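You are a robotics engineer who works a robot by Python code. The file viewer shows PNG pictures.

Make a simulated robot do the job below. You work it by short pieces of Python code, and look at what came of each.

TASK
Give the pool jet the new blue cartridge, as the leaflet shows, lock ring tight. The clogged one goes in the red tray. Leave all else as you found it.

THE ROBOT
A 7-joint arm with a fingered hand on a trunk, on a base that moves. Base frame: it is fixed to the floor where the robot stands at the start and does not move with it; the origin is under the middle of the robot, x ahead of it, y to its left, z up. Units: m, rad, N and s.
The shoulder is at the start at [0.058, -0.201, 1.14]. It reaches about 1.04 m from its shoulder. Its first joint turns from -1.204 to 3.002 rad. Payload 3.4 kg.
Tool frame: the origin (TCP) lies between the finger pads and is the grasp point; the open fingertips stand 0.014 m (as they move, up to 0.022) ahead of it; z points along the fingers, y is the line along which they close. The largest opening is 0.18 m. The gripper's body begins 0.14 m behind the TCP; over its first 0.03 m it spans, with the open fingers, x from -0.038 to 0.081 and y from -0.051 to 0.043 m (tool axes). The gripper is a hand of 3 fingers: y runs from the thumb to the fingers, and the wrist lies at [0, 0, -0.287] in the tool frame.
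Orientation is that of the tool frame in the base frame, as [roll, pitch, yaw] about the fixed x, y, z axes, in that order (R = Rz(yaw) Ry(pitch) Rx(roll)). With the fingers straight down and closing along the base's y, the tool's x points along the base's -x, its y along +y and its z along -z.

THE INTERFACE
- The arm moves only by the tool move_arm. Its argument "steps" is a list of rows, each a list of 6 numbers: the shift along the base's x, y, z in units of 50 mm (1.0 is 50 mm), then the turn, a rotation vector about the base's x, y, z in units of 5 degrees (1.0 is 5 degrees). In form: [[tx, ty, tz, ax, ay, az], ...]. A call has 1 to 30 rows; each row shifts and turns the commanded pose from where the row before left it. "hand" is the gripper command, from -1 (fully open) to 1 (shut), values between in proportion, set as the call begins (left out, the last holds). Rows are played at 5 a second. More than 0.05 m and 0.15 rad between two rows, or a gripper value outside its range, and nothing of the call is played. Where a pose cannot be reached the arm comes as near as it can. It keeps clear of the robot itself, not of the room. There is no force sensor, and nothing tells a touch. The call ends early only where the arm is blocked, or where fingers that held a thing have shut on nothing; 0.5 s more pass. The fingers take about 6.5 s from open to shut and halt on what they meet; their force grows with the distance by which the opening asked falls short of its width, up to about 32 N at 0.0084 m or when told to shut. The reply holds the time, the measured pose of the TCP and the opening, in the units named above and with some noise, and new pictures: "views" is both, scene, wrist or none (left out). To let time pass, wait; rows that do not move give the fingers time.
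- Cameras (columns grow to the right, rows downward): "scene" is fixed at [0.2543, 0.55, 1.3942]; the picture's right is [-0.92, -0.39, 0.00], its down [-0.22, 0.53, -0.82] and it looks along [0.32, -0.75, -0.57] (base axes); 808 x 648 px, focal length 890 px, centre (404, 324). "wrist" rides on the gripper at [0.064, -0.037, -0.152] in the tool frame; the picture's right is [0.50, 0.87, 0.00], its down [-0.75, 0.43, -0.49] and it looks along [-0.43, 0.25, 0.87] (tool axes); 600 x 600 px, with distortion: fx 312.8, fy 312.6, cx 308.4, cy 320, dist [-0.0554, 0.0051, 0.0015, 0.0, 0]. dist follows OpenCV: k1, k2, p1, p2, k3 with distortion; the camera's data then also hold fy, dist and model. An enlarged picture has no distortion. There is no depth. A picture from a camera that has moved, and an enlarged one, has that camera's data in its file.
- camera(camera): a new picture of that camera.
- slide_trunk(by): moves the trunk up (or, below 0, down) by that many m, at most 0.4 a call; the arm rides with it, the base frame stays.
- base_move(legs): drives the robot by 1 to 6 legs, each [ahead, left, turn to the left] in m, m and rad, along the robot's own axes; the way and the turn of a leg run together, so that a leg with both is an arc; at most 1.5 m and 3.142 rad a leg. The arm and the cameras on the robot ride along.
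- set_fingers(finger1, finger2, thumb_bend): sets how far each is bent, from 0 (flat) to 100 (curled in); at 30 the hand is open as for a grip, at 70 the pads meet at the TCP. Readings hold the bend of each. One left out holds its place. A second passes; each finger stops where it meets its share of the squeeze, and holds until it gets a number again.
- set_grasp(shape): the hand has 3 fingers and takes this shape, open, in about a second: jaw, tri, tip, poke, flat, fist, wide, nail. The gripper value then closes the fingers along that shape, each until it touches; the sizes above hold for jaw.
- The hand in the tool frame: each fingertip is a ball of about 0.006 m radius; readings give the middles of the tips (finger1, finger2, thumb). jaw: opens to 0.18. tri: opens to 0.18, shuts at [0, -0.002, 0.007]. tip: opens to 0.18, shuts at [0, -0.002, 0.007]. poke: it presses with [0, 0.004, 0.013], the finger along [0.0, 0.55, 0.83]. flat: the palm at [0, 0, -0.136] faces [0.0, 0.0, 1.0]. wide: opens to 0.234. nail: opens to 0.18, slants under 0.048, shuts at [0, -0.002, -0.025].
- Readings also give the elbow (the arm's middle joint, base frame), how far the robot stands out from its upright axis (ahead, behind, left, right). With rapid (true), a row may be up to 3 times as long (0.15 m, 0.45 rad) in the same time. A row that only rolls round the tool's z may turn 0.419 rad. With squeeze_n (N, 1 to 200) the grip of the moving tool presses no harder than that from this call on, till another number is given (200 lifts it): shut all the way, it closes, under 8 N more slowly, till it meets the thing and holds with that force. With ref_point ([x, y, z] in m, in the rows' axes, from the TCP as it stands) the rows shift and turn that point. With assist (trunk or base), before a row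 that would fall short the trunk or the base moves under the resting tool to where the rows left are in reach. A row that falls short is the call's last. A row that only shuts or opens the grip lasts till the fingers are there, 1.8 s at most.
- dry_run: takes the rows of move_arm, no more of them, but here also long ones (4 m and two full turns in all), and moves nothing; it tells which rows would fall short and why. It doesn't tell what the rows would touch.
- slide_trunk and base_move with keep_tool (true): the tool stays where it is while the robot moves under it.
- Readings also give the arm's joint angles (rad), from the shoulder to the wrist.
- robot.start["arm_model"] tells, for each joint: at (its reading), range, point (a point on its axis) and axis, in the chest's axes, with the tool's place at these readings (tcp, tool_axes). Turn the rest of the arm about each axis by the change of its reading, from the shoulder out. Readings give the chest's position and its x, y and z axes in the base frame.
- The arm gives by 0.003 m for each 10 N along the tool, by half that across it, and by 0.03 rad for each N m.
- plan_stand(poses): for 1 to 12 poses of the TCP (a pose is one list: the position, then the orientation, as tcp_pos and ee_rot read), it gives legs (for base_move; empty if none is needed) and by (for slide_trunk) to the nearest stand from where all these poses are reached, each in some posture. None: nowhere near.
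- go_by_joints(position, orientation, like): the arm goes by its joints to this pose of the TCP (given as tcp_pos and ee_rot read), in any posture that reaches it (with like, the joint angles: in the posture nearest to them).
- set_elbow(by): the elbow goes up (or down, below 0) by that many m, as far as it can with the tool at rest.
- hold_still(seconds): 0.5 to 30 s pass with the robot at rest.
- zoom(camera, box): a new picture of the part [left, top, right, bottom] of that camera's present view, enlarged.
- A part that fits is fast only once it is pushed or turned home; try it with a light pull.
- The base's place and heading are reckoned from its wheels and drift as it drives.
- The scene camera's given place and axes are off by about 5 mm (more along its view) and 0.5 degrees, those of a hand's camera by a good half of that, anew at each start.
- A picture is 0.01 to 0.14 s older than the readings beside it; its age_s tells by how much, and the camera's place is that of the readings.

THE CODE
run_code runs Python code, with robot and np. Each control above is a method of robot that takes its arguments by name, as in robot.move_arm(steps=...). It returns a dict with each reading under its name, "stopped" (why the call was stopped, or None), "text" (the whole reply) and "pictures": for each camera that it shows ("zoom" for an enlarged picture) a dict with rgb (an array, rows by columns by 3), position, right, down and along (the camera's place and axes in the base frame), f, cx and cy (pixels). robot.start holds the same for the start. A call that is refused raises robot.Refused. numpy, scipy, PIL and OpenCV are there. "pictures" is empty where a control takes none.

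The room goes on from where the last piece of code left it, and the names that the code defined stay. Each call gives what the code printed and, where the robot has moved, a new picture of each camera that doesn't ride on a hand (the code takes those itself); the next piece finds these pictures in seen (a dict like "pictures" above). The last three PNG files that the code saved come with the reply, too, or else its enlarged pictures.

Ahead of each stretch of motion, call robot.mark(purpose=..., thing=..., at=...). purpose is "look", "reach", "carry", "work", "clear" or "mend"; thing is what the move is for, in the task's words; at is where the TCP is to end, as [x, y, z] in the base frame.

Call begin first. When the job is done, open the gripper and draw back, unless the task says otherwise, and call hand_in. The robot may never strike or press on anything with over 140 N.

Request:
begin()

```text
The code runs in /workdir/runs/start0.
t: 0.0
tcp_pos: [0.3035, 0.1994, 1.0628]
ee_rot: [3.141, 0.0, 3.141]
gripper_width: 0.1798
shape: jaw
bend: [30.0, 30.0, 30.0]
fingertips: [[0.0832, 0.0483, 0.0072], [-0.0824, 0.0479, 0.0067], [-0.0001, -0.0961, 0.0071]]
joint angles: [1.836, -0.19, -1.126, 1.606, -1.408, 1.981, -2.852]
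elbow: [0.4219, -0.1012, 1.2052]
trunk travel left (down, up): [-0.248, 0.294]
robot x, y, heading: [0.0034, -0.004, -0.0]
stands out: [0.494, 0.256, 0.269, 0.271]
chest position: [0.0419, -0.0008, 1.1421]
chest axes: [[0.9916, 0.0001, -0.1291], [0.0, 1.0, 0.0007], [0.1291, -0.0007, 0.9916]]
at 0 s; pictures: scene
```

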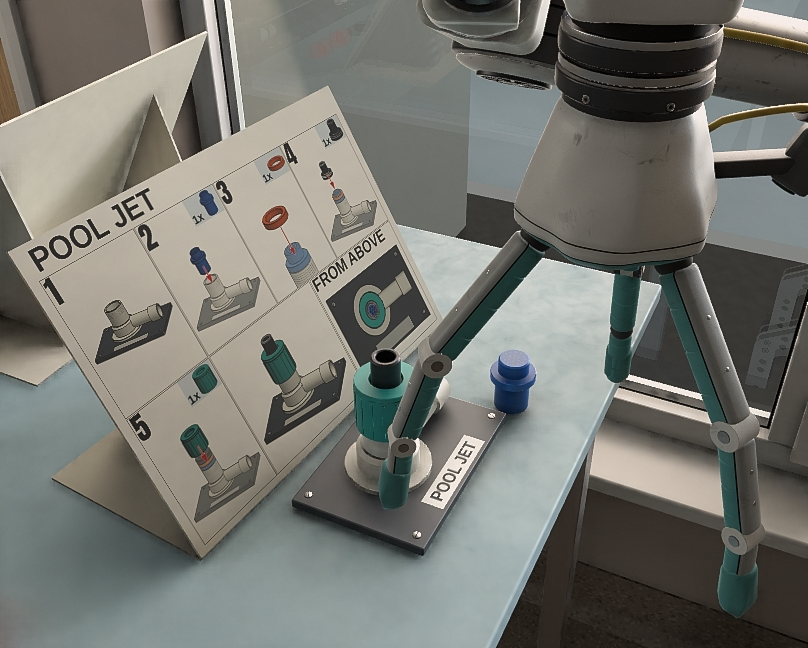

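```python
from PIL import Image
import cv2
def sv(p,name):
    Image.fromarray(p['rgb']).save(name)
print(robot.start.keys())
print(robot.start['arm_model'])
r=robot.zoom(camera='scene',box=[130,100,410,330]); sv(r['pictures']['zoom'],'a.png')
print({k:v for k,v in r['pictures']['zoom'].items() if k!='rgb'}, r['pictures']['zoom']['rgb'].shape)
r=robot.zoom(camera='scene',box=[120,240,460,560]); sv(r['pictures']['zoom'],'b.png')
r=robot.camera(camera='wrist'); sv(r['pictures']['wrist'],'c.png')
print({k:v for k,v in r['pictures']['wrist'].items() if k!='rgb'})
```

```text
dict_keys(['stopped', 'text', 't', 'tcp_pos', 'ee_rot', 'gripper_width', 'shape', 'bend', 'fingertips', 'joint angles', 'elbow', 'trunk travel left (down, up)', 'robot x, y, heading', 'stands out', 'chest position', 'chest axes', 'pictures', 'arm_model'])
{'at': [1.83609, -0.18972, -1.12504, 1.60623, -1.40813, 1.98112, -2.85204], 'range': [[-1.15192, 2.96706], [-0.40143, 2.56563], [-2.56563, 2.56563], [0.03491, 2.51327], [-2.86234, 2.86234], [-2.00713, 2.00713], [-3.00197, 3.00197]], 'point': [[0.0159, -0.1253, 0.0003], [0.0159, -0.2002, 0.0004], [0.1252, -0.1784, 0.0304], [0.3713, -0.0991, 0.1125], [0.3659, 0.0079, 0.1623], [0.2276, 0.2013, 0.241], [0.2348, 0.2012, 0.1864]], 'axis': [[-0.0001, -1.0, 0.0007], [0.2655, -0.0007, -0.9641], [0.9468, 0.1887, 0.2606], [-0.1612, -0.4228, 0.8918], [-0.3119, 0.8791, 0.3604], [-0.9501, -0.2856, -0.1256], [0.1313, -0.0007, -0.9913]], 'slides': [False, False, False, False, False, False, False], 'tcp': [0.2653, 0.2011, -0.0438], 'tool_axes': [[-0.9913, 0.0, -0.1313], [0.0001, 1.0, -0.0007], [0.1313, -0.0007, -0.9913]]}
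{'position': array([0.2543, 0.55  , 1.3942]), 'right': array([-0.9205, -0.3906,  0.    ]), 'down': array([-0.2239,  0.5276, -0.8195]), 'along': array([ 0.3201, -0.7544, -0.5731]), 'f': 2508.0, 'cx': 781.5, 'cy': 631.1, 'age_s': 0.084} (648, 808, 3)
{'position': array([0.2384, 0.1632, 1.2158]), 'right': array([-4.995e-01,  8.663e-01,  8.000e-04]), 'down': array([0.7548, 0.4347, 0.4912]), 'along': array([ 0.4252,  0.246 , -0.8711]), 'f': 312.8, 'cx': 308.4, 'cy': 320.0, 'fy': 312.6, 'dist': array([-0.0554,  0.0051,  0.0015,  0.    ,  0.    ]), 'model': 'radial', 'age_s': 0.026}
at 0 s; pictures: a.png, b.png, c.png
```

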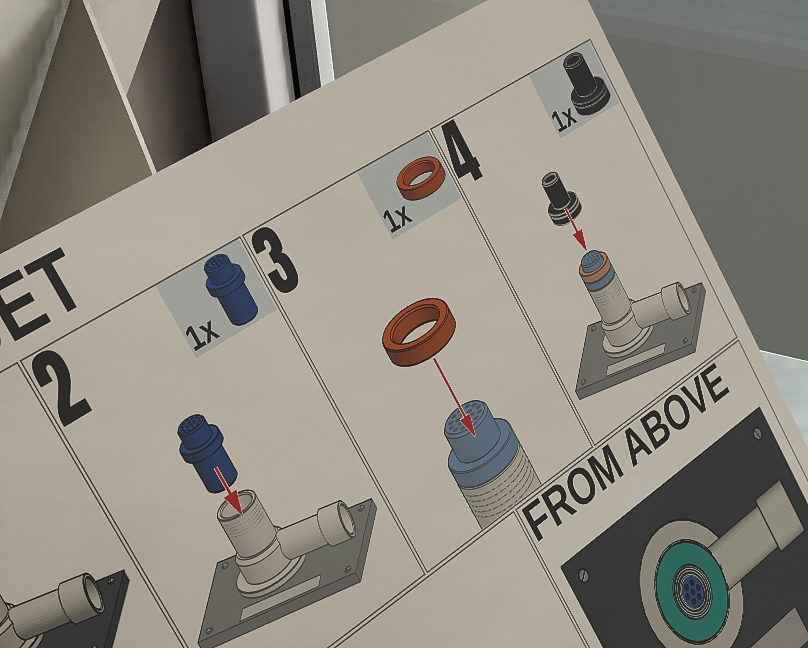

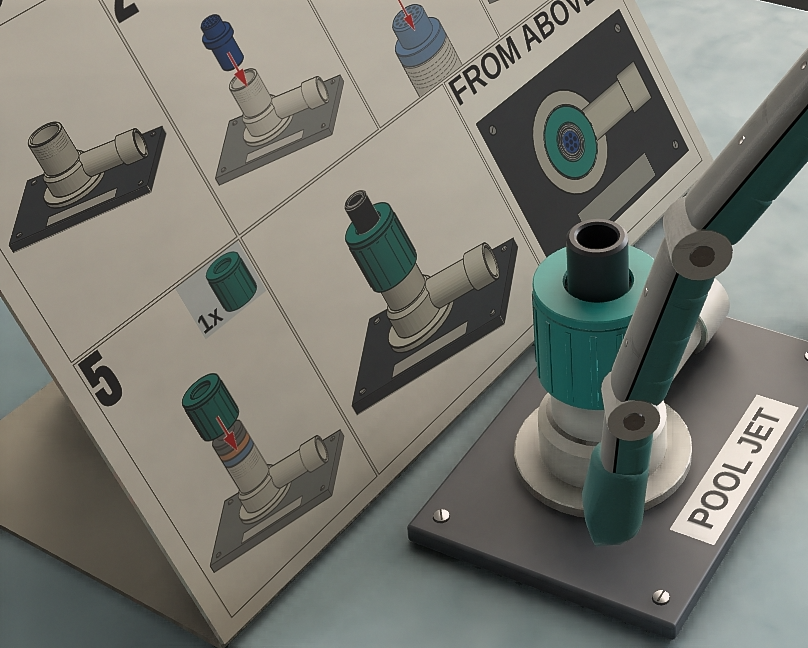

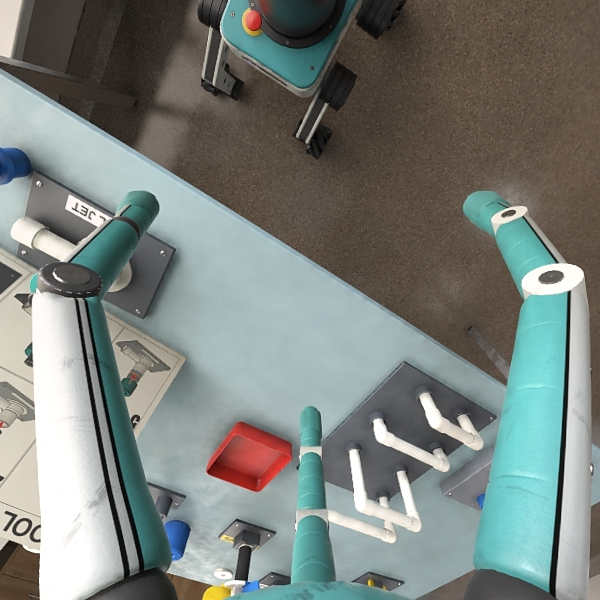

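```python
S0=robot.start['pictures']['scene']; W0=r['pictures']['wrist']
r=robot.zoom(camera='scene',box=[320,335,480,500]); Z1=r['pictures']['zoom']; sv(Z1,'a.png')
r=robot.zoom(camera='scene',box=[450,330,585,438]); Z2=r['pictures']['zoom'];sv(Z2,'b.png')
r=robot.zoom(camera='wrist',box=[0,130,220,350]); Z3=r['pictures']['zoom'];sv(Z3,'c.png')
print({k:v for k,v in Z3.items() if k!='rgb'}, Z3['rgb'].shape)
```

```text
{'position': array([0.2384, 0.1632, 1.2158]), 'right': array([-4.995e-01,  8.663e-01,  8.000e-04]), 'down': array([0.7548, 0.4347, 0.4912]), 'along': array([ 0.4252,  0.246 , -0.8711]), 'f': 765.2, 'cx': 817.2, 'cy': 514.6, 'age_s': 0.026} (600, 600, 3)
at 0 s; pictures: a.png, b.png, c.png
```

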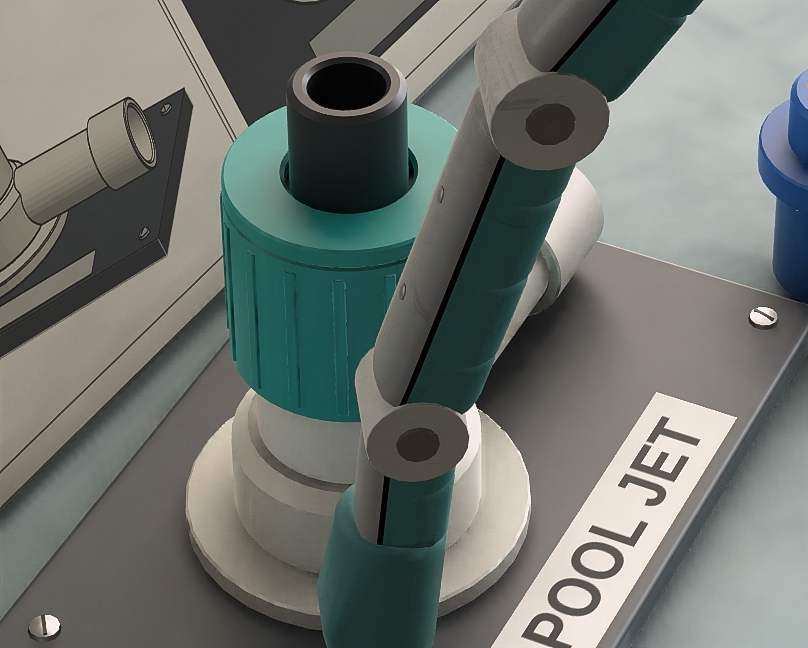

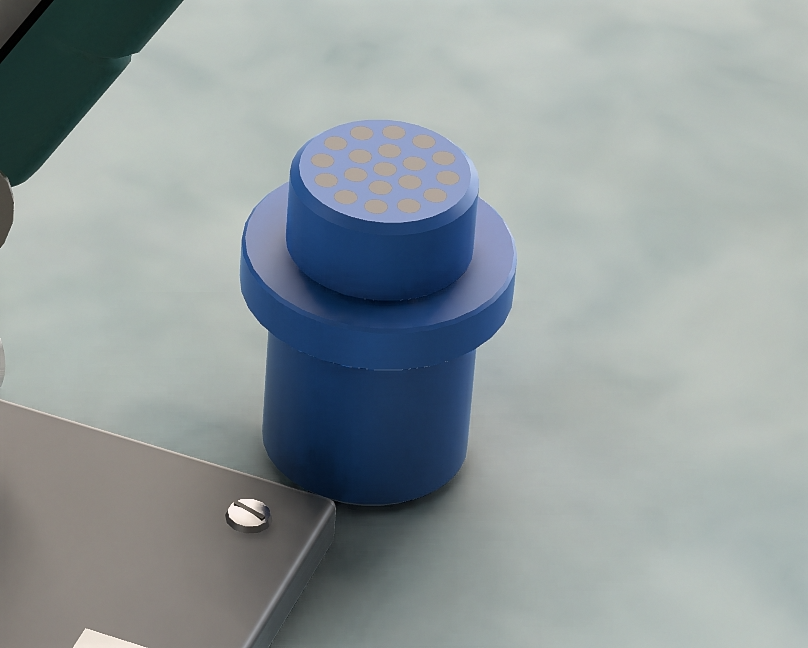

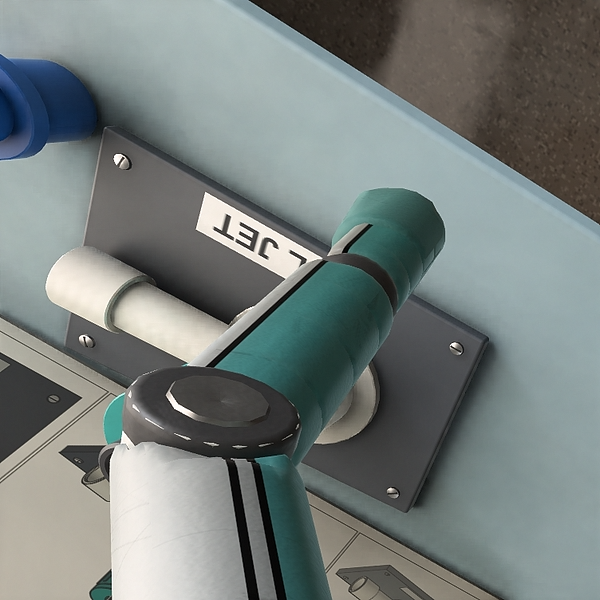

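```python
r=robot.zoom(camera='scene',box=[285,110,395,245]); sv(r['pictures']['zoom'],'a.png')
r=robot.zoom(camera='scene',box=[160,410,275,525]); sv(r['pictures']['zoom'],'b.png')
r=robot.zoom(camera='scene',box=[180,180,320,300]); sv(r['pictures']['zoom'],'c.png')
```

```text
at 0 s; pictures: a.png, b.png, c.png
```

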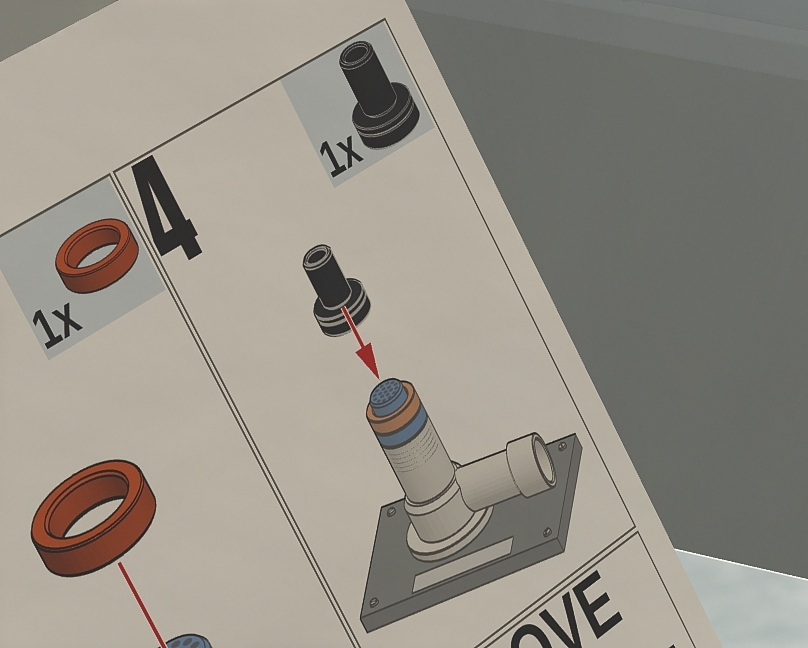

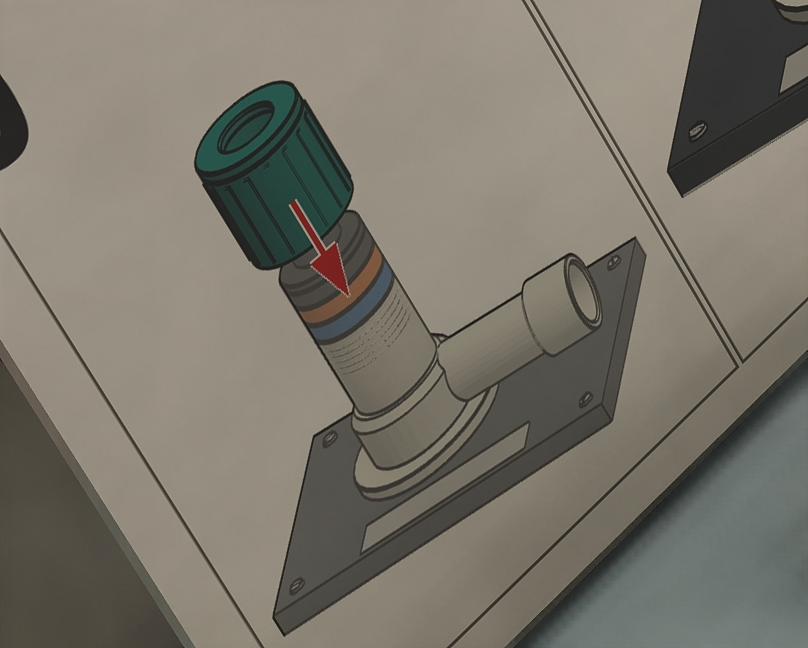

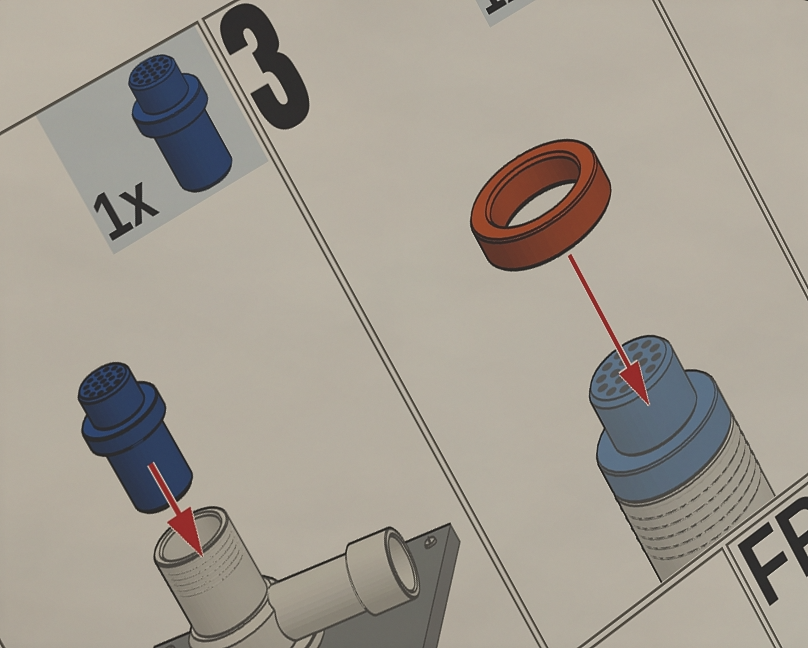

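```python
from scipy.spatial.transform import Rotation as Rot
from scipy.optimize import least_squares
np.set_printoptions(precision=4,suppress=True,linewidth=150)
def ray(p,u,v):
    if 'dist' in p:
        K=np.array([[p['f'],0,p['cx']],[0,p['fy'],p['cy']],[0,0,1]])
        x,y=cv2.undistortPoints(np.array([[[u,v]]],float),K,np.array(p['dist'],float))[0,0]
    else:
        x=(u-p['cx'])/p['f']; y=(v-p['cy'])/p['f']
    d=np.array(p['along'])+x*np.array(p['right'])+y*np.array(p['down'])
    return np.array(p['position']),d/np.linalg.norm(d)
def proj(p,X):
    X=np.atleast_2d(X)-np.array(p['position'])
    c=np.stack([X@p['right'],X@p['down'],X@p['along']],1)
    if 'dist' in p:
        K=np.array([[p['f'],0,p['cx']],[0,p['fy'],p['cy']],[0,0,1]])
        return cv2.projectPoints(c,np.zeros(3),np.zeros(3),K,np.array(p['dist'],float))[0][:,0]
    return np.stack([p['cx']+p['f']*c[:,0]/c[:,2],p['cy']+p['f']*c[:,1]/c[:,2]],1)
def onz(p,u,v,z):
    o,d=ray(p,u,v); return o+d*(z-o[2])/d[2]
def tri(*obs):
    A=np.zeros((3,3));b=np.zeros(3);R=[]
    for p,u,v in obs:
        o,d=ray(p,u,v);M=np.eye(3)-np.outer(d,d);A+=M;b+=M@o;R.append((M,o))
    X=np.linalg.solve(A,b)
    return X,[round(float(np.linalg.norm(M@(X-o))),4) for M,o in R]
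print(tri((Z1,763,316),(Z3,122,161)))
print(tri((Z2,248,513),(Z3,122,161)))
print(tri((Z1,44,625),(Z3,392,492)))
print(tri((S0,416.5,534),(Z3,456,348)))
r=robot.zoom(camera='wrist',box=[140,380,340,580]); Z4=r['pictures']['zoom'];sv(Z4,'a.png')
r=robot.zoom(camera='wrist',box=[0,0,600,600]); Z5=r['pictures']['zoom'];sv(Z5,'b.png')
```

```text
(array([ 0.4412, -0.12  ,  0.7972]), [0.0008, 0.0008])
(array([ 0.4413, -0.1201,  0.7971]), [0.0008, 0.0008])
(array([0.5656, 0.0438, 0.7901]), [0.0002, 0.0002])
(array([0.4535, 0.0517, 0.7929]), [0.0004, 0.0004])
at 0 s; pictures: a.png, b.png
```

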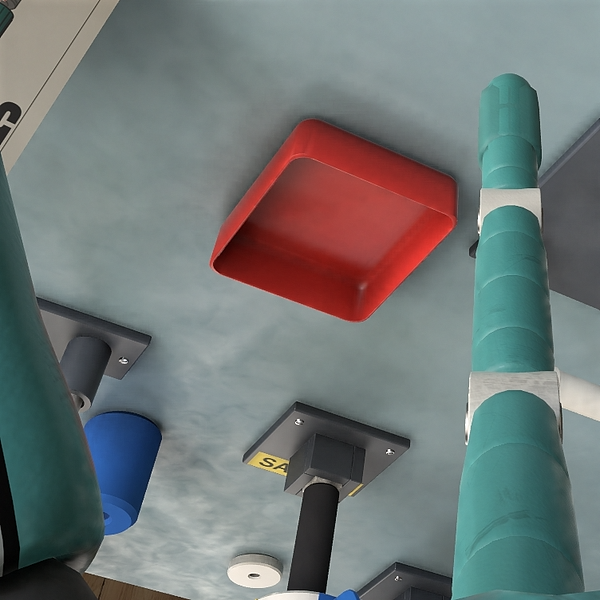

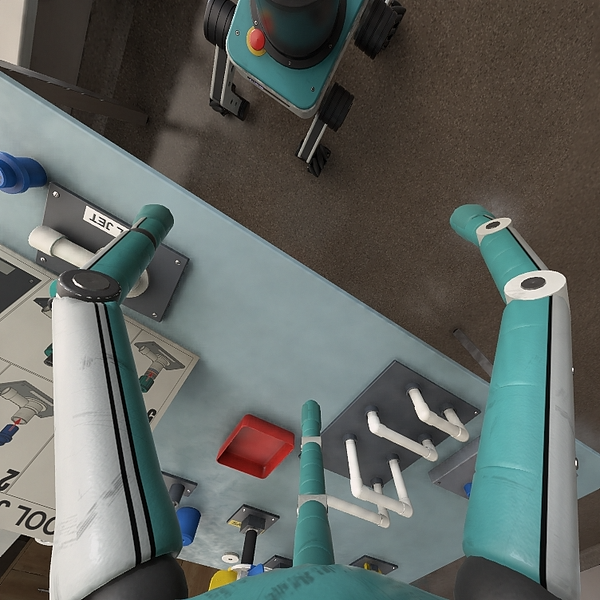

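```python
zt=0.781
print('tray rim',[onz(Z4,u,v,zt+0.03) for u,v in [(298,155),(458,218),(360,323),(210,266)]])
print('tray bottom',[onz(Z4,u,v,zt) for u,v in [(305,118),(457,180)]])
print('table edge',[onz(W0,u,v,zt) for u,v in [(0,70),(200,198),(400,322)]],[onz(S0,u,v,zt) for u,v in [(490,645),(600,410),(660,285),(405,227)]])
print('leaflet bottom',[onz(S0,u,v,zt) for u,v in [(201,558),(442,320),(52,482)]], onz(W0,186,358,zt))
print('leaflet tri',tri((S0,201,558),(W0,186,358)))
print('plate',[onz(S0,u,v,zt+0.01) for u,v in [(293,500),(423,550),(506,414)]])
print('cart bottom',onz(Z2,365,440,zt))
print('flange',onz(Z1,358,492,zt+0.016))
print('pipe plate',[onz(W0,u,v,zt+0.01) for u,v in [(405,362),(497,416),(322,450)]])
X=onz(Z1,358,492,zt+0.016)
for z in np.arange(0.80,0.95,0.01): print(round(z,3),proj(Z1,[X[0],X[1],z]))
```

```text
tray rim [array([0.7195, 0.2829, 0.811 ]), array([0.7227, 0.4062, 0.811 ]), array([0.8695, 0.3998, 0.811 ]), array([0.8607, 0.2742, 0.811 ])]
tray bottom [array([0.7183, 0.2811, 0.781 ]), array([0.7217, 0.4033, 0.781 ])]
table edge [array([ 0.3384, -0.1958,  0.781 ]), array([0.3613, 0.0687, 0.781 ]), array([0.3802, 0.4155, 0.781 ])] [array([0.3605, 0.1251, 0.781 ]), array([ 0.3444, -0.1921,  0.781 ]), array([ 0.3287, -0.4657,  0.781 ]), array([ 0.6896, -0.4796,  0.781 ])]
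leaflet bottom [array([0.6207, 0.1404, 0.781 ]), array([ 0.5578, -0.2829,  0.781 ]), array([0.8042, 0.1179, 0.781 ])] [0.6215 0.1402 0.781 ]
leaflet tri (array([0.6209, 0.1404, 0.7812]), [0.0003, 0.0003])
plate [array([0.5748, 0.0565, 0.791 ]), array([0.4424, 0.0645, 0.791 ]), array([ 0.4309, -0.1358,  0.791 ])]
cart bottom [ 0.4341 -0.1658  0.781 ]
flange [ 0.5125 -0.02    0.797 ]
pipe plate [array([0.4348, 0.4662, 0.791 ]), array([0.4481, 0.7076, 0.791 ]), array([0.698 , 0.4609, 0.791 ])]
0.8 [[357.9524 482.9041]]
0.81 [[357.5348 452.6558]]
0.82 [[357.1116 421.9956]]
0.83 [[356.6825 390.9151]]
0.84 [[356.2475 359.4055]]
0.85 [[355.8065 327.4579]]
0.86 [[355.3593 295.0631]]
0.87 [[354.9058 262.2116]]
0.88 [[354.4459 228.8937]]
0.89 [[353.9793 195.0994]]
0.9 [[353.5061 160.8184]]
0.91 [[353.026  126.0402]]
0.92 [[352.5389  90.7538]]
0.93 [[352.0446  54.948 ]]
0.94 [[351.543   18.6112]]
at 0 s; pictures: none, as the robot has not moved
```

```python
def circ(c,r,n=90):
    t=np.linspace(0,2*np.pi,n); return np.stack([c[0]+r*np.cos(t),c[1]+r*np.sin(t),np.full(n,c[2])],1)
def over(p,circs,name,col=(255,255,0)):
    im=p['rgb'].copy()
    for c,rr in circs:
        q=proj(p,circ(c,rr,72))
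        for a in q: cv2.circle(im,(int(round(a[0]*16)),int(round(a[1]*16))),14,col,-1,cv2.LINE_AA,4)
    Image.fromarray(im).save(name)
def fitc(p,pts,z):
    P=np.array([onz(p,u,v,z)[:2] for u,v in pts])
    s=least_squares(lambda a:np.linalg.norm(P-a[:2],axis=1)-a[2],[*P.mean(0),0.02])
    return s.x,np.abs(s.fun).max()
print('flange',fitc(Z1,[(186,495),(200,449),(232,417),(200,539),(250,584),(310,603),(480,572),(515,538),(531,495),(517,447),(485,412)],0.797))
for z in (0.89,0.895,0.90): print('ring top',z,fitc(Z1,[(221,175),(232,142),(260,117),(287,104),(232,210),(270,239),(340,254),(400,247),(430,113),(455,131)],z))
for z in (0.915,0.92,0.925): print('noz top',z,fitc(Z1,[(294,85),(347,51),(401,85),(347,117)],z))
print('cart bottom',fitc(Z2,[(263,440),(280,474),(340,504),(380,505),(420,494),(455,470),(467,445)],zt))
for z in (0.83,0.835,0.84): print('cart top',z,fitc(Z2,[(299,168),(385,120),(470,170),(385,222)],z))
for z in (0.815,0.82,0.825): print('cart flange top',z,fitc(Z2,[(243,245),(262,200),(517,250),(500,207),(380,331),(280,302),(480,304)],z))
```

```text
flange (array([ 0.5131, -0.0217,  0.0416]), np.float64(0.0008145840165211526))
ring top 0.89 (array([ 0.5173, -0.0272,  0.0295]), np.float64(0.0003105379974754109))
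ring top 0.895 (array([ 0.5147, -0.0215,  0.0292]), np.float64(0.0003074584853872929))
ring top 0.9 (array([ 0.5121, -0.0157,  0.029 ]), np.float64(0.00030437897327932617))
noz top 0.915 (array([ 0.5174, -0.0281,  0.0123]), np.float64(0.00014561575301798822))
noz top 0.92 (array([ 0.5147, -0.0221,  0.0122]), np.float64(0.00014409639029955637))
noz top 0.925 (array([ 0.5119, -0.016 ,  0.0121]), np.float64(0.00014257702760377827))
cart bottom (array([ 0.4347, -0.166 ,  0.0181]), np.float64(0.0006518070062689896))
cart top 0.83 (array([ 0.4385, -0.18  ,  0.0149]), np.float64(5.714500129621464e-05))
cart top 0.835 (array([ 0.4369, -0.1736,  0.0148]), np.float64(5.663857615476921e-05))
cart top 0.84 (array([ 0.4353, -0.1671,  0.0146]), np.float64(5.6132151015228504e-05))
cart flange top 0.815 (array([ 0.4379, -0.1784,  0.0242]), np.float64(0.0010813262142929866))
cart flange top 0.82 (array([ 0.4363, -0.1721,  0.024 ]), np.float64(0.0010719915613477994))
cart flange top 0.825 (array([ 0.4347, -0.1658,  0.0238]), np.float64(0.0010626569083985148))
at 0 s; pictures: none, as the robot has not moved
```

```python
AM=robot.start['arm_model']
def fk(q,chp,chax):
    Rm=np.eye(3);t=np.zeros(3)
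    for i in range(7):
        a=np.array(AM['axis'][i]);a/=np.linalg.norm(a);p=np.array(AM['point'][i])
        Ri=Rot.from_rotvec(a*(q[i]-AM['at'][i])).as_matrix()
        t=t+Rm@(p-Ri@p);Rm=Rm@Ri
        if i==2: el=Rm@np.array(AM['point'][3])+t
    C=np.array(chax).T
    return np.array(chp)+C@(Rm@np.array(AM['tcp'])+t), C@Rm@np.array(AM['tool_axes']).T, np.array(chp)+C@el
st=robot.start
print(fk(st['joint angles'],st['chest position'],st['chest axes']))
def Rdown(psi): return Rot.from_euler('z',np.radians(psi))*Rot.from_euler('xyz',[np.pi,0,np.pi])
def iktrack(q,p0,psi0,p1,psi1,s,n=30):
    q=np.array(q,float)
    for k in range(1,n+1):
        p=np.array(p0)+(np.array(p1)-p0)*k/n;Rt=Rdown(psi0+(psi1-psi0)*k/n);q0=q.copy()
        def f(q):
            P,Rm,e=fk(q,s['chest position'],s['chest axes'])
            return np.r_[P-p,0.3*(Rot.from_matrix(Rm)*Rt.inv()).as_rotvec(),0.003*(q-q0)]
        q=least_squares(f,q).x
    return q
J=np.array([0.514,-0.0215])
for psi in (-95,-215,-335):
    print(psi,iktrack(st['joint angles'],st['tcp_pos'],0,[*J,0.87],psi,st))
d=(np.array([*J,0.97])-st['tcp_pos'])/0.05
rows=[[*(d/10),0,0,-335/50]]*10+[[0,0,-2,0,0,0]]+[[0,0,0,0,0,6]]*12
print(robot.dry_run(steps=rows)['text'])
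for P in [(0.44,0.21),(0.53,0.15),(0.43,0.12),(0.42,-0.27),(0.48,-0.33),(0.40,-0.37)]: print(P,proj(S0,[*P,zt]))
print(tri((S0,10,252),(Z5,20,540)))
```

```text
(array([0.2993, 0.2004, 1.0642]), array([[-0.9999,  0.0001,  0.0021],
       [ 0.    ,  1.    , -0.0009],
       [-0.0021, -0.0009, -0.9999]]), array([ 0.4246, -0.0998,  1.2056]))
-95 [ 1.5103  0.4877 -1.2768  1.6902 -1.7133  1.7923 -1.892 ]
-215 [ 1.5486  0.4959 -1.3285  1.689  -1.6818  1.7551  0.207 ]
-335 [ 1.6366  0.5094 -1.4466  1.6881 -1.612   1.671   2.3079]
would fall short: row 22, 23 (row 22: joint 7 at its end (1 is at the shoulder); short by 0.0 m and 0.436 rad; another posture of the arm reaches the last pose; with assist the robot looks for a place from which the rows are in reach)
fingertips at the last pose, as now bent (base frame): [[0.417, -0.012, 0.864], [0.568, 0.058, 0.864], [0.553, -0.108, 0.864]]
(0.44, 0.21) [[353.1344 699.5681]]
(0.53, 0.15) [[286.8871 599.8454]]
(0.43, 0.12) [[411.5711 611.3586]]
(0.42, -0.27) [[549.9764 352.5271]]
(0.48, -0.33) [[515.2981 313.928 ]]
(0.4, -0.37) [[587.5933 311.3683]]
(array([0.8507, 0.045 , 1.0051]), [0.0167, 0.0167])
at 0 s; pictures: scene
```

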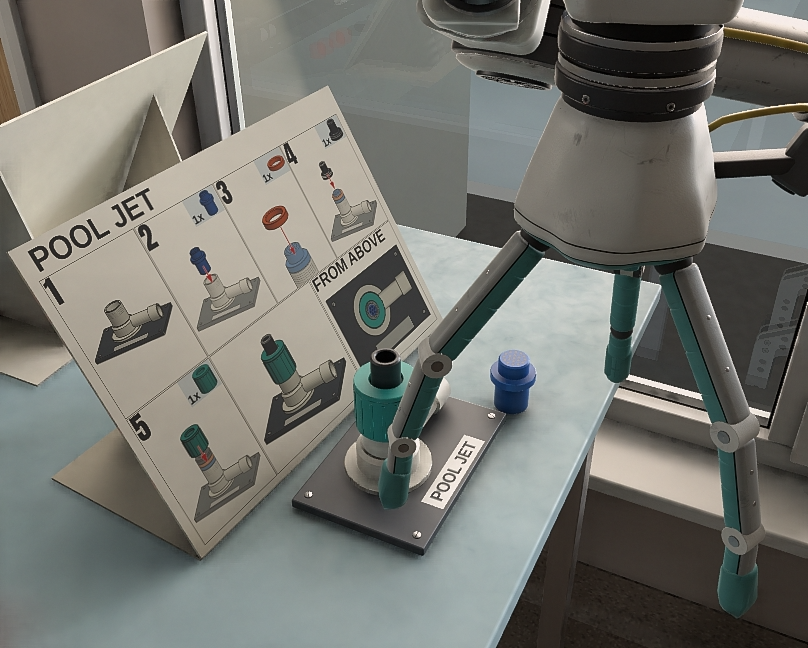

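```python
b0=np.array([0.6207,0.1404,zt]);e=np.array([-0.147,-0.989,0]);o,d=ray(S0,10,252);print('leaflet top',o+d*((b0-o)@e)/(d@e))
cur=dict(p=np.array(st['tcp_pos'],float),psi=0.0)
LOG=[]
def show(r):
    Rm=Rot.from_euler('xyz',r['ee_rot']);ft=np.array(r['fingertips'])
    print('t',r['t'],'stopped',r['stopped'],'tcp',np.array(r['tcp_pos']),'cmd',cur['p'],'psi',cur['psi'],'rot err deg',np.degrees((Rm*Rdown(cur['psi']).inv()).as_rotvec()).round(2),'w',r['gripper_width'])
    print('   tips',ft.tolist(),'bend',r['bend'],'q',r['joint angles'])
def play(pts,hand=None,**kw):
    rows=[];p=cur['p'].copy();ps=cur['psi']
    for P,S in pts:
        rows.append([*((np.array(P)-p)/0.05),0,0,(S-ps)/5]);p=np.array(P,float);ps=S
    if hand is not None: kw['hand']=hand
    r=robot.move_arm(steps=[[float(x) for x in w] for w in rows],**kw)
    cur['p']=p;cur['psi']=ps;LOG.append(r);show(r)
    if r['stopped']: print(r['text']); raise RuntimeError('stopped')
    return r
def ease(n,a=0.25):
    t=(np.arange(n)+.5)/n;v=np.minimum(1,np.minimum(t,1-t)/a+0.15);return np.cumsum(v)/v.sum()
def go(p=None,psi=None,hand=None,v=0.03,n=None,**kw):
    p0=cur['p'].copy();s0=cur['psi'];p=p0 if p is None else np.array(p,float);psi=s0 if psi is None else psi
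    L=np.linalg.norm(p-p0);lim=23 if L<1e-9 else 8.4
    if n is None:
        n=1
        while True:
            m=np.diff(np.r_[0,ease(n)]).max()
            if m*L<=v and m*abs(psi-s0)<=lim: break
            n+=1
    return play([(p0+(p-p0)*s,s0+(psi-s0)*s) for s in ease(n)],hand,**kw)
def H(w): return 1-w/0.09
robot.mark(purpose='reach',thing='lock ring',at=[0.514,-0.0215,0.872])
p0=cur['p'].copy();p1=np.array([0.49,0.0,1.0]);n=26
r=play([(p0+(p1-p0)*(k+1)/n,-215*(k+1)/n) for k in range(n)],hand=H(0.11),views='both')
A1=r; sv(r['pictures']['wrist'],'a.png')
r=go([0.514,-0.0215,0.95],-335,views='both'); A2=r; sv(r['pictures']['wrist'],'b.png')
```

```text
leaflet top [0.7701 0.1182 1.0436]
t 6.5 stopped None tcp [0.4878 0.0003 0.9999] cmd [0.49 0.   1.  ] psi -215.0 rot err deg [ 0.17 -0.12 -0.01] w 0.1091
   tips [[0.0533, 0.0307, 0.0071], [-0.0527, 0.0312, 0.0069], [-0.0006, -0.0603, 0.0063]] bend [46.0, 46.0, 46.0] q [2.183, 0.445, -1.815, 1.689, -1.147, 1.501, 0.215]
t 10.6 stopped None tcp [ 0.5116 -0.0207  0.9517] cmd [ 0.514  -0.0215  0.95  ] psi -335.0 rot err deg [-0.28  0.25  0.07] w 0.1091
   tips [[0.0533, 0.0307, 0.0071], [-0.0527, 0.0312, 0.0069], [-0.0006, -0.0603, 0.0063]] bend [46.0, 46.0, 46.0] q [2.307, 0.415, -2.135, 1.693, -1.033, 1.267, 2.166]
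at 11 s; pictures: scene, a.png, b.png
```

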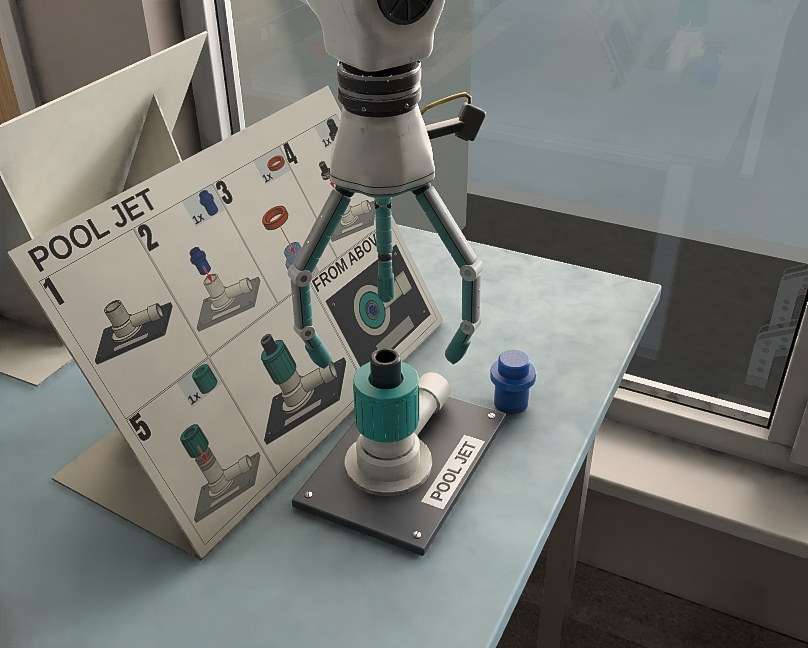

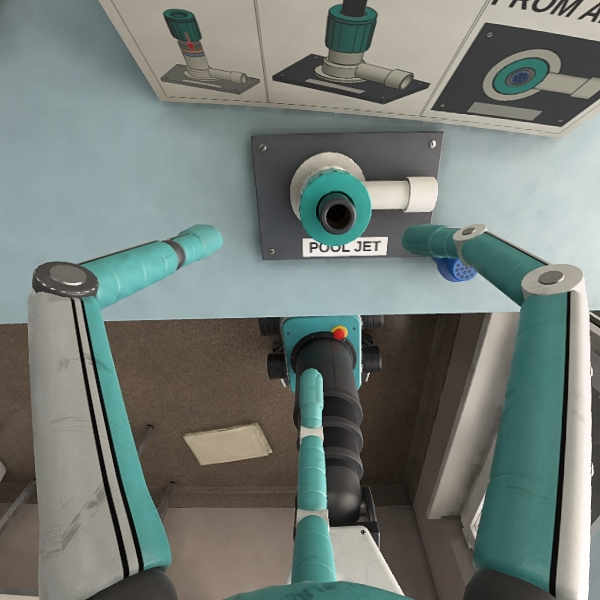

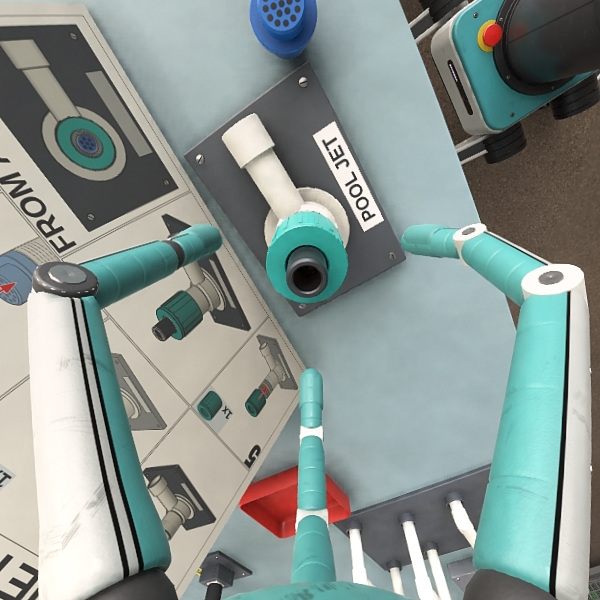

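```python
r=robot.zoom(camera='wrist',box=[247,195,367,315]); Z6=r['pictures']['zoom'];sv(Z6,'a.png'); print(r['text']); print(r.keys())
r=robot.zoom(camera='scene',box=[300,335,490,500]); Z7=r['pictures']['zoom'];sv(Z7,'b.png')
r=robot.zoom(camera='scene',box=[270,170,500,380]); Z8=r['pictures']['zoom'];sv(Z8,'c.png')
for i in range(5):
    r=robot.camera(camera='wrist');print(r['pictures']['wrist']['position'],r['pictures']['wrist']['along'])
print(A2['text'])
```

```text
4.93 times; it has an f, cx and cy of its own
dict_keys(['stopped', 'text', '4.93 times; it has an f, cx and cy of its own', 'pictures'])
[ 0.469  -0.0827  1.1062] [ 0.2798  0.3998 -0.8729]
[ 0.469  -0.0827  1.1062] [ 0.2798  0.3998 -0.8729]
[ 0.469  -0.0827  1.1062] [ 0.2798  0.3998 -0.8729]
[ 0.469  -0.0827  1.1062] [ 0.2798  0.3998 -0.8729]
[ 0.469  -0.0827  1.1062] [ 0.2798  0.3998 -0.8729]
t: 10.6
tcp_pos: [0.5116, -0.0207, 0.9517]
ee_rot: [-3.139, -0.006, -2.704]
gripper_width: 0.1091
shape: jaw
bend: [46.0, 46.0, 46.0]
fingertips: [[0.0533, 0.0307, 0.0071], [-0.0527, 0.0312, 0.0069], [-0.0006, -0.0603, 0.0063]]
joint angles: [2.307, 0.415, -2.135, 1.693, -1.033, 1.267, 2.166]
elbow: [0.3658, -0.329, 1.3339]
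joints allow a turn about the tool's z of: [1.047, -5.236]
trunk travel left (down, up): [-0.248, 0.294]
robot x, y, heading: [0.0034, -0.004, -0.0]
stands out: [0.623, 0.255, 0.238, 0.417]
chest position: [0.042, -0.0042, 1.1417]
chest axes: [[0.9915, 0.0004, -0.1299], [0.0, 1.0, 0.003], [0.1299, -0.003, 0.9915]]
at 11 s; pictures: a.png, b.png, c.png
```

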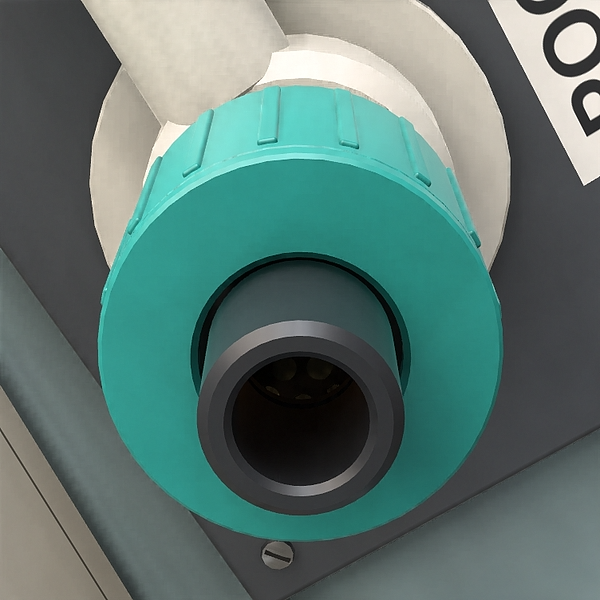

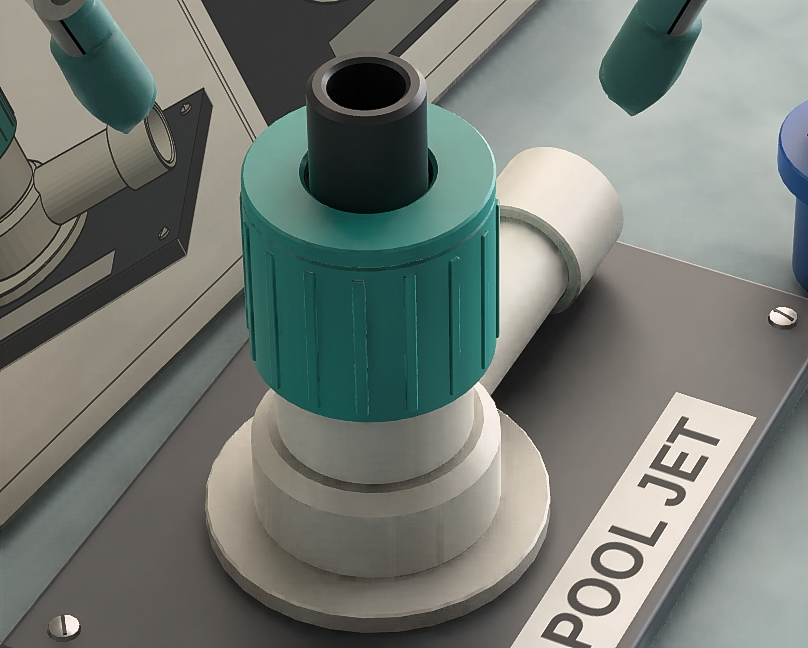

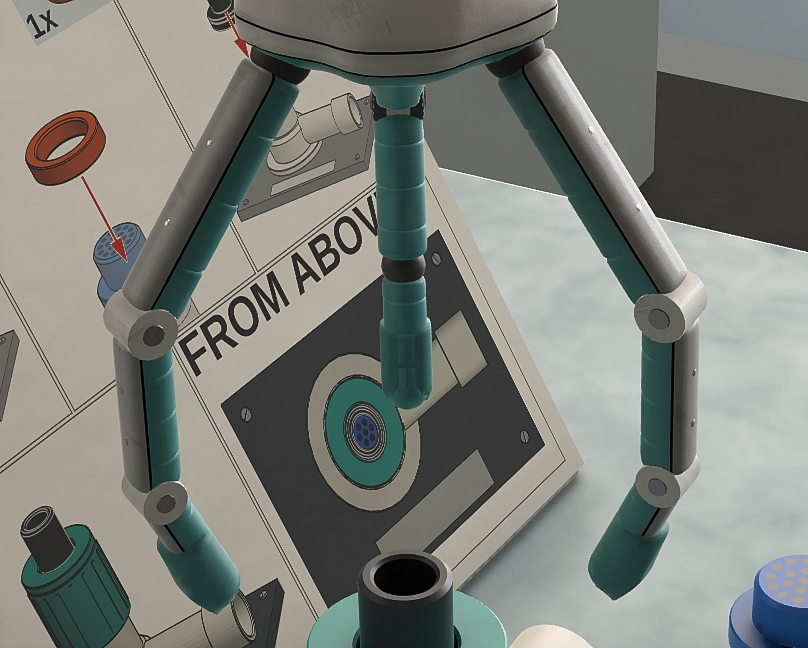

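```python
def blob(p,u,v,rad=5):
    g=p['rgb'].astype(float).mean(2)
    for it in range(3):
        ui,vi=int(round(u)),int(round(v));c=g[vi-rad:vi+rad+1,ui-rad:ui+rad+1]
        bg=np.median(np.r_[c[0],c[-1],c[:,0],c[:,-1]]);w=np.clip(np.abs(c-bg)-8,0,20)
        yy,xx=np.mgrid[-rad:rad+1,-rad:rad+1];w=w*(xx**2+yy**2<=rad**2)
        u=ui+(w*xx).sum()/w.sum();v=vi+(w*yy).sum()/w.sum()
    return u,v
W1=A1['pictures']['wrist'];W2=A2['pictures']['wrist']
guess={'W0':(W0,{0:(39,183),1:(168,253),2:(141,310),3:(22,253)}),'W1':(W1,{1:(272,251),2:(263,147),3:(432,144)}),'W2':(W2,{0:(303,83),1:(392,255),2:(302,306),3:(200,159)})}
tiles=[]
for k,(p,g) in guess.items():
    for i,(u,v) in g.items():
        c=cv2.resize(p['rgb'][v-10:v+10,u-10:u+10],None,fx=10,fy=10,interpolation=cv2.INTER_CUBIC)
        a,b=blob(p,u,v,6 if k!='W0' else 5);cv2.circle(c,(int((a-u+10.5)*10),int((b-v+10.5)*10)),2,(255,0,0),-1);tiles.append(c);print(k,i,round(a,2),round(b,2))
tiles.append(cv2.resize(W1['rgb'][190:240,312:362],(200,200),interpolation=cv2.INTER_CUBIC))
Image.fromarray(np.vstack([np.hstack(tiles[i:i+4]) for i in (0,4,8)])).save('a.png')
print(tri((Z6,300.5,418),(Z7,367,84)),tri((W1,338,216),(Z7,367,84)),tri((Z6,300.5,418),(W1,338,216)))
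o,d=ray(Z6,277,555);print(proj(W2,o+d))
o,d=ray(Z7,783,316);print(proj(S0,o+d),blob(S0,491,415))
```

```text
W0 0 38.71 182.53
W0 1 172.14 255.83
W0 2 137.22 311.19
W0 3 23.87 252.36
W1 1 271.66 250.5
W1 2 262.88 146.97
W1 3 431.82 143.48
W2 0 302.5 81.57
W2 1 391.61 254.86
W2 2 301.95 301.36
W2 3 199.55 158.25
(array([ 0.5134, -0.0223,  0.9195]), [0.0014, 0.0014]) (array([ 0.5144, -0.0227,  0.9197]), [0.0005, 0.0005]) (array([ 0.513 , -0.0226,  0.9174]), [0.0008, 0.0008])
[[302.3038 305.9189]]
[[491.5223 415.4382]] (np.float64(491.4005221932115), np.float64(415.3700609225413))
at 11 s; pictures: a.png
```

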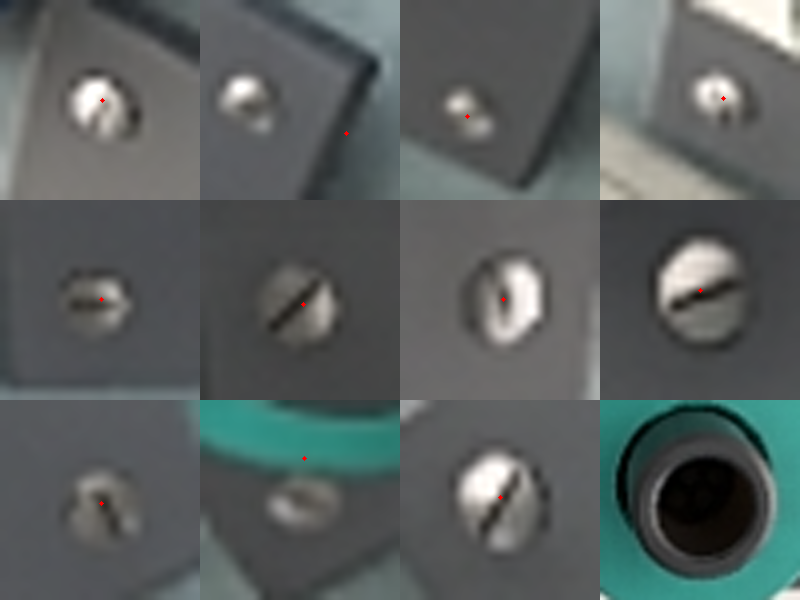

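```python
def adj(p,x):
    q=dict(p);C=np.stack([p['right'],p['down'],p['along']],1)
    q['position']=np.array(p['position'])+C@x[:3];C=C@Rot.from_rotvec(x[3:6]).as_matrix()
    q['right'],q['down'],q['along']=C.T;return q
OBS=[('w',0,Z3,0,122,161),('w',0,Z3,1,456,348),('w',0,Z3,2,392,492),('w',0,Z3,3,86,341),
('w',1,W1,1,271.2,250.8),('w',1,W1,2,262.4,147.0),('w',1,W1,3,432.3,143.4),('w',1,W1,4,338.3,215.9),
('w',2,W2,0,302.7,81.6),('w',2,W2,1,391.7,255.3),('w',2,Z6,2,277,555),('w',2,W2,3,199.4,158.5),('w',2,Z6,4,300.5,418),
('s',0,Z7,0,783,316),('s',0,Z7,2,64,625),('s',0,S0,1,416.5,534),('s',0,Z7,4,367,84)]
P0=np.array([[0.4412,-0.12,0.793],[0.4535,0.0517,0.793],[0.5656,0.0438,0.793],[0.553,-0.13,0.793],[0.5135,-0.0225,0.919]])
def res(x):
    xs,xw,xv,P=x[:6],x[6:12],x[12:30].reshape(3,6),x[30:].reshape(-1,3);o=[]
    for c,k,p,i,u,v in OBS:
        q=adj(p,xs if c=='s' else xw+xv[k]);s=0.35*p['f']/(890 if c=='s' else 312.8)
        o+=list((proj(q,P[i])[0]-[u,v])/s)
    o+=list(xs/np.r_[[.004,.004,.006],[.007]*3])+list(xw/np.r_[[.0025]*3,[.004]*3])+list((xv/np.r_[[.0004]*3,[.001]*3]).ravel())+list((P[:4,2]-P[:4,2].mean())/0.0002)
    return np.array(o)
s=least_squares(res,np.r_[np.zeros(30),P0.ravel()],x_scale=0.001)
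XS,XW=s.x[:6],s.x[6:12];print(s.cost,XS,XW,s.x[12:30].reshape(3,6),s.x[30:].reshape(-1,3),sep='\n')
print(np.sqrt(np.diag(np.linalg.inv(s.jac.T@s.jac)))[30:].reshape(-1,3))
print(fk(A2['joint angles'],A2['chest position'],A2['chest axes'])[0],fk(A1['joint angles'],A1['chest position'],A1['chest axes'])[0])
```

```text
9.228022202168956
[ 0.0022  0.0006  0.0038 -0.0014 -0.001   0.0081]
[-0.0013  0.0015  0.0002  0.0049  0.0008  0.0032]
[[-0.0001  0.0001 -0.0003 -0.     -0.0009 -0.0003]
 [-0.      0.     -0.0001  0.0003  0.0004  0.0001]
 [ 0.0001 -0.0001  0.0004  0.      0.0006  0.0004]]
[[ 0.4435 -0.1274  0.7885]
 [ 0.4549  0.049   0.7885]
 [ 0.5659  0.0425  0.7886]
 [ 0.555  -0.1344  0.7885]
 [ 0.5134 -0.0225  0.9182]]
[[0.0006 0.0007 0.0027]
 [0.0004 0.0004 0.0027]
 [0.0005 0.0005 0.0027]
 [0.0007 0.0008 0.0027]
 [0.0004 0.0004 0.0024]]
[ 0.5082 -0.0219  0.9533] [0.485  0.0003 1.0026]
at 11 s; pictures: none, as the robot has not moved
```

```python
J=np.array([0.5134,-0.0225])
cur['p']=cur['p']+np.array([-0.0023,0.0006,0.001])
r=go([*J,0.876],-365,hand=H(0.078),v=0.015,views='both');A3=r; sv(r['pictures']['wrist'],'a.png')
def zs(box=[300,320,490,485],name='b.png',cam='scene'):
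    z=robot.zoom(camera=cam,box=box)['pictures']['zoom'];sv(z,name);return z
Z=zs()
```

```text
t 12.4 stopped None tcp [ 0.5129 -0.023   0.8773] cmd [ 0.5134 -0.0225  0.876 ] psi -365.0 rot err deg [ 0.26 -0.02  0.04] w 0.077
   tips [[0.0386, 0.022, 0.0082], [-0.0391, 0.0222, 0.0077], [0.0007, -0.0451, 0.0075]] bend [53.0, 53.0, 53.0] q [2.267, 0.365, -2.278, 1.728, -1.058, 1.073, 2.693]
at 12 s; pictures: scene, a.png, b.png
```

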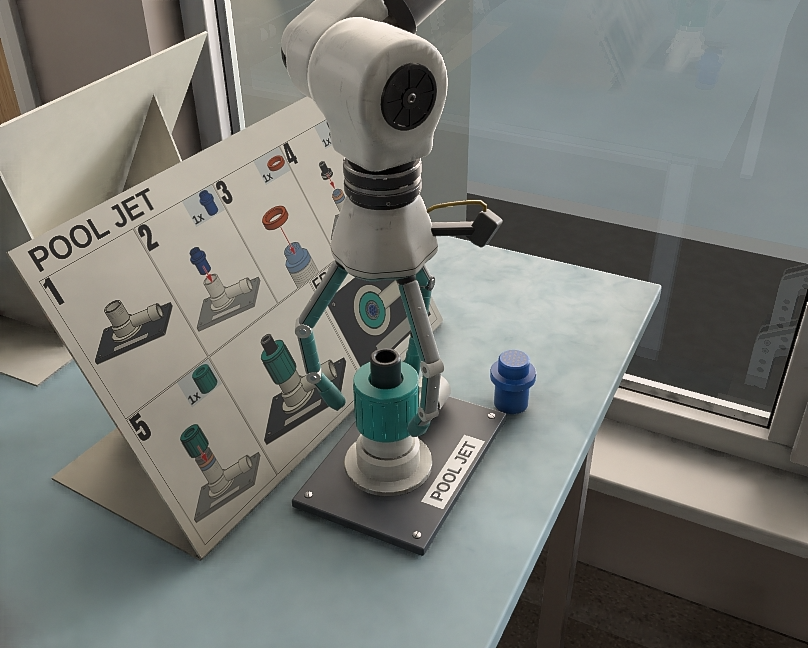

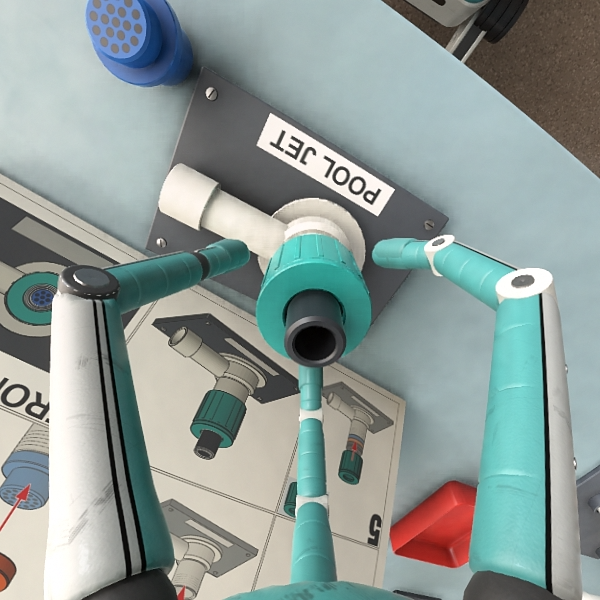

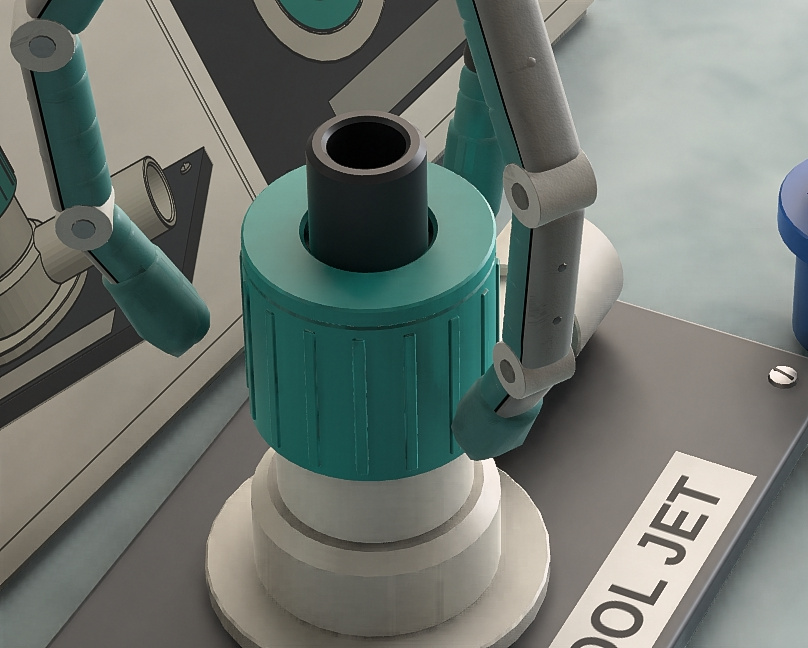

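```python
ZR0=Z
ZW3=zs([244,225,384,375],'c.png','wrist')
def cen(r):
    ft=np.array(r['fingertips']);s=least_squares(lambda a:np.linalg.norm(ft[:,:2]-a[:2],axis=1)-a[2],[0,0,0.03]).x
    c=np.array(r['tcp_pos'])+Rot.from_euler('xyz',r['ee_rot']).apply([s[0],s[1],ft[:,2].mean()])
    print('   tip circle',s,'base',c);return c
r=go(n=2,hand=1,views='both');cen(r);sv(r['pictures']['wrist'],'a.png');Z=zs()
```

```text
t 14.2 stopped None tcp [ 0.5128 -0.0246  0.8753] cmd [ 0.5134 -0.0225  0.876 ] psi -365.0 rot err deg [ 0.43 -0.1  -0.02] w 0.0518
   tips [[0.0271, 0.0154, 0.0071], [-0.0294, 0.0166, 0.0073], [-0.0001, -0.0293, 0.0058]] bend [59.0, 58.0, 59.0] q [2.267, 0.368, -2.279, 1.731, -1.059, 1.07, 2.697]
   tip circle [-0.0014  0.0021  0.0315] base [ 0.5144 -0.0225  0.8686]
at 14 s; pictures: scene, c.png, a.png, b.png
```

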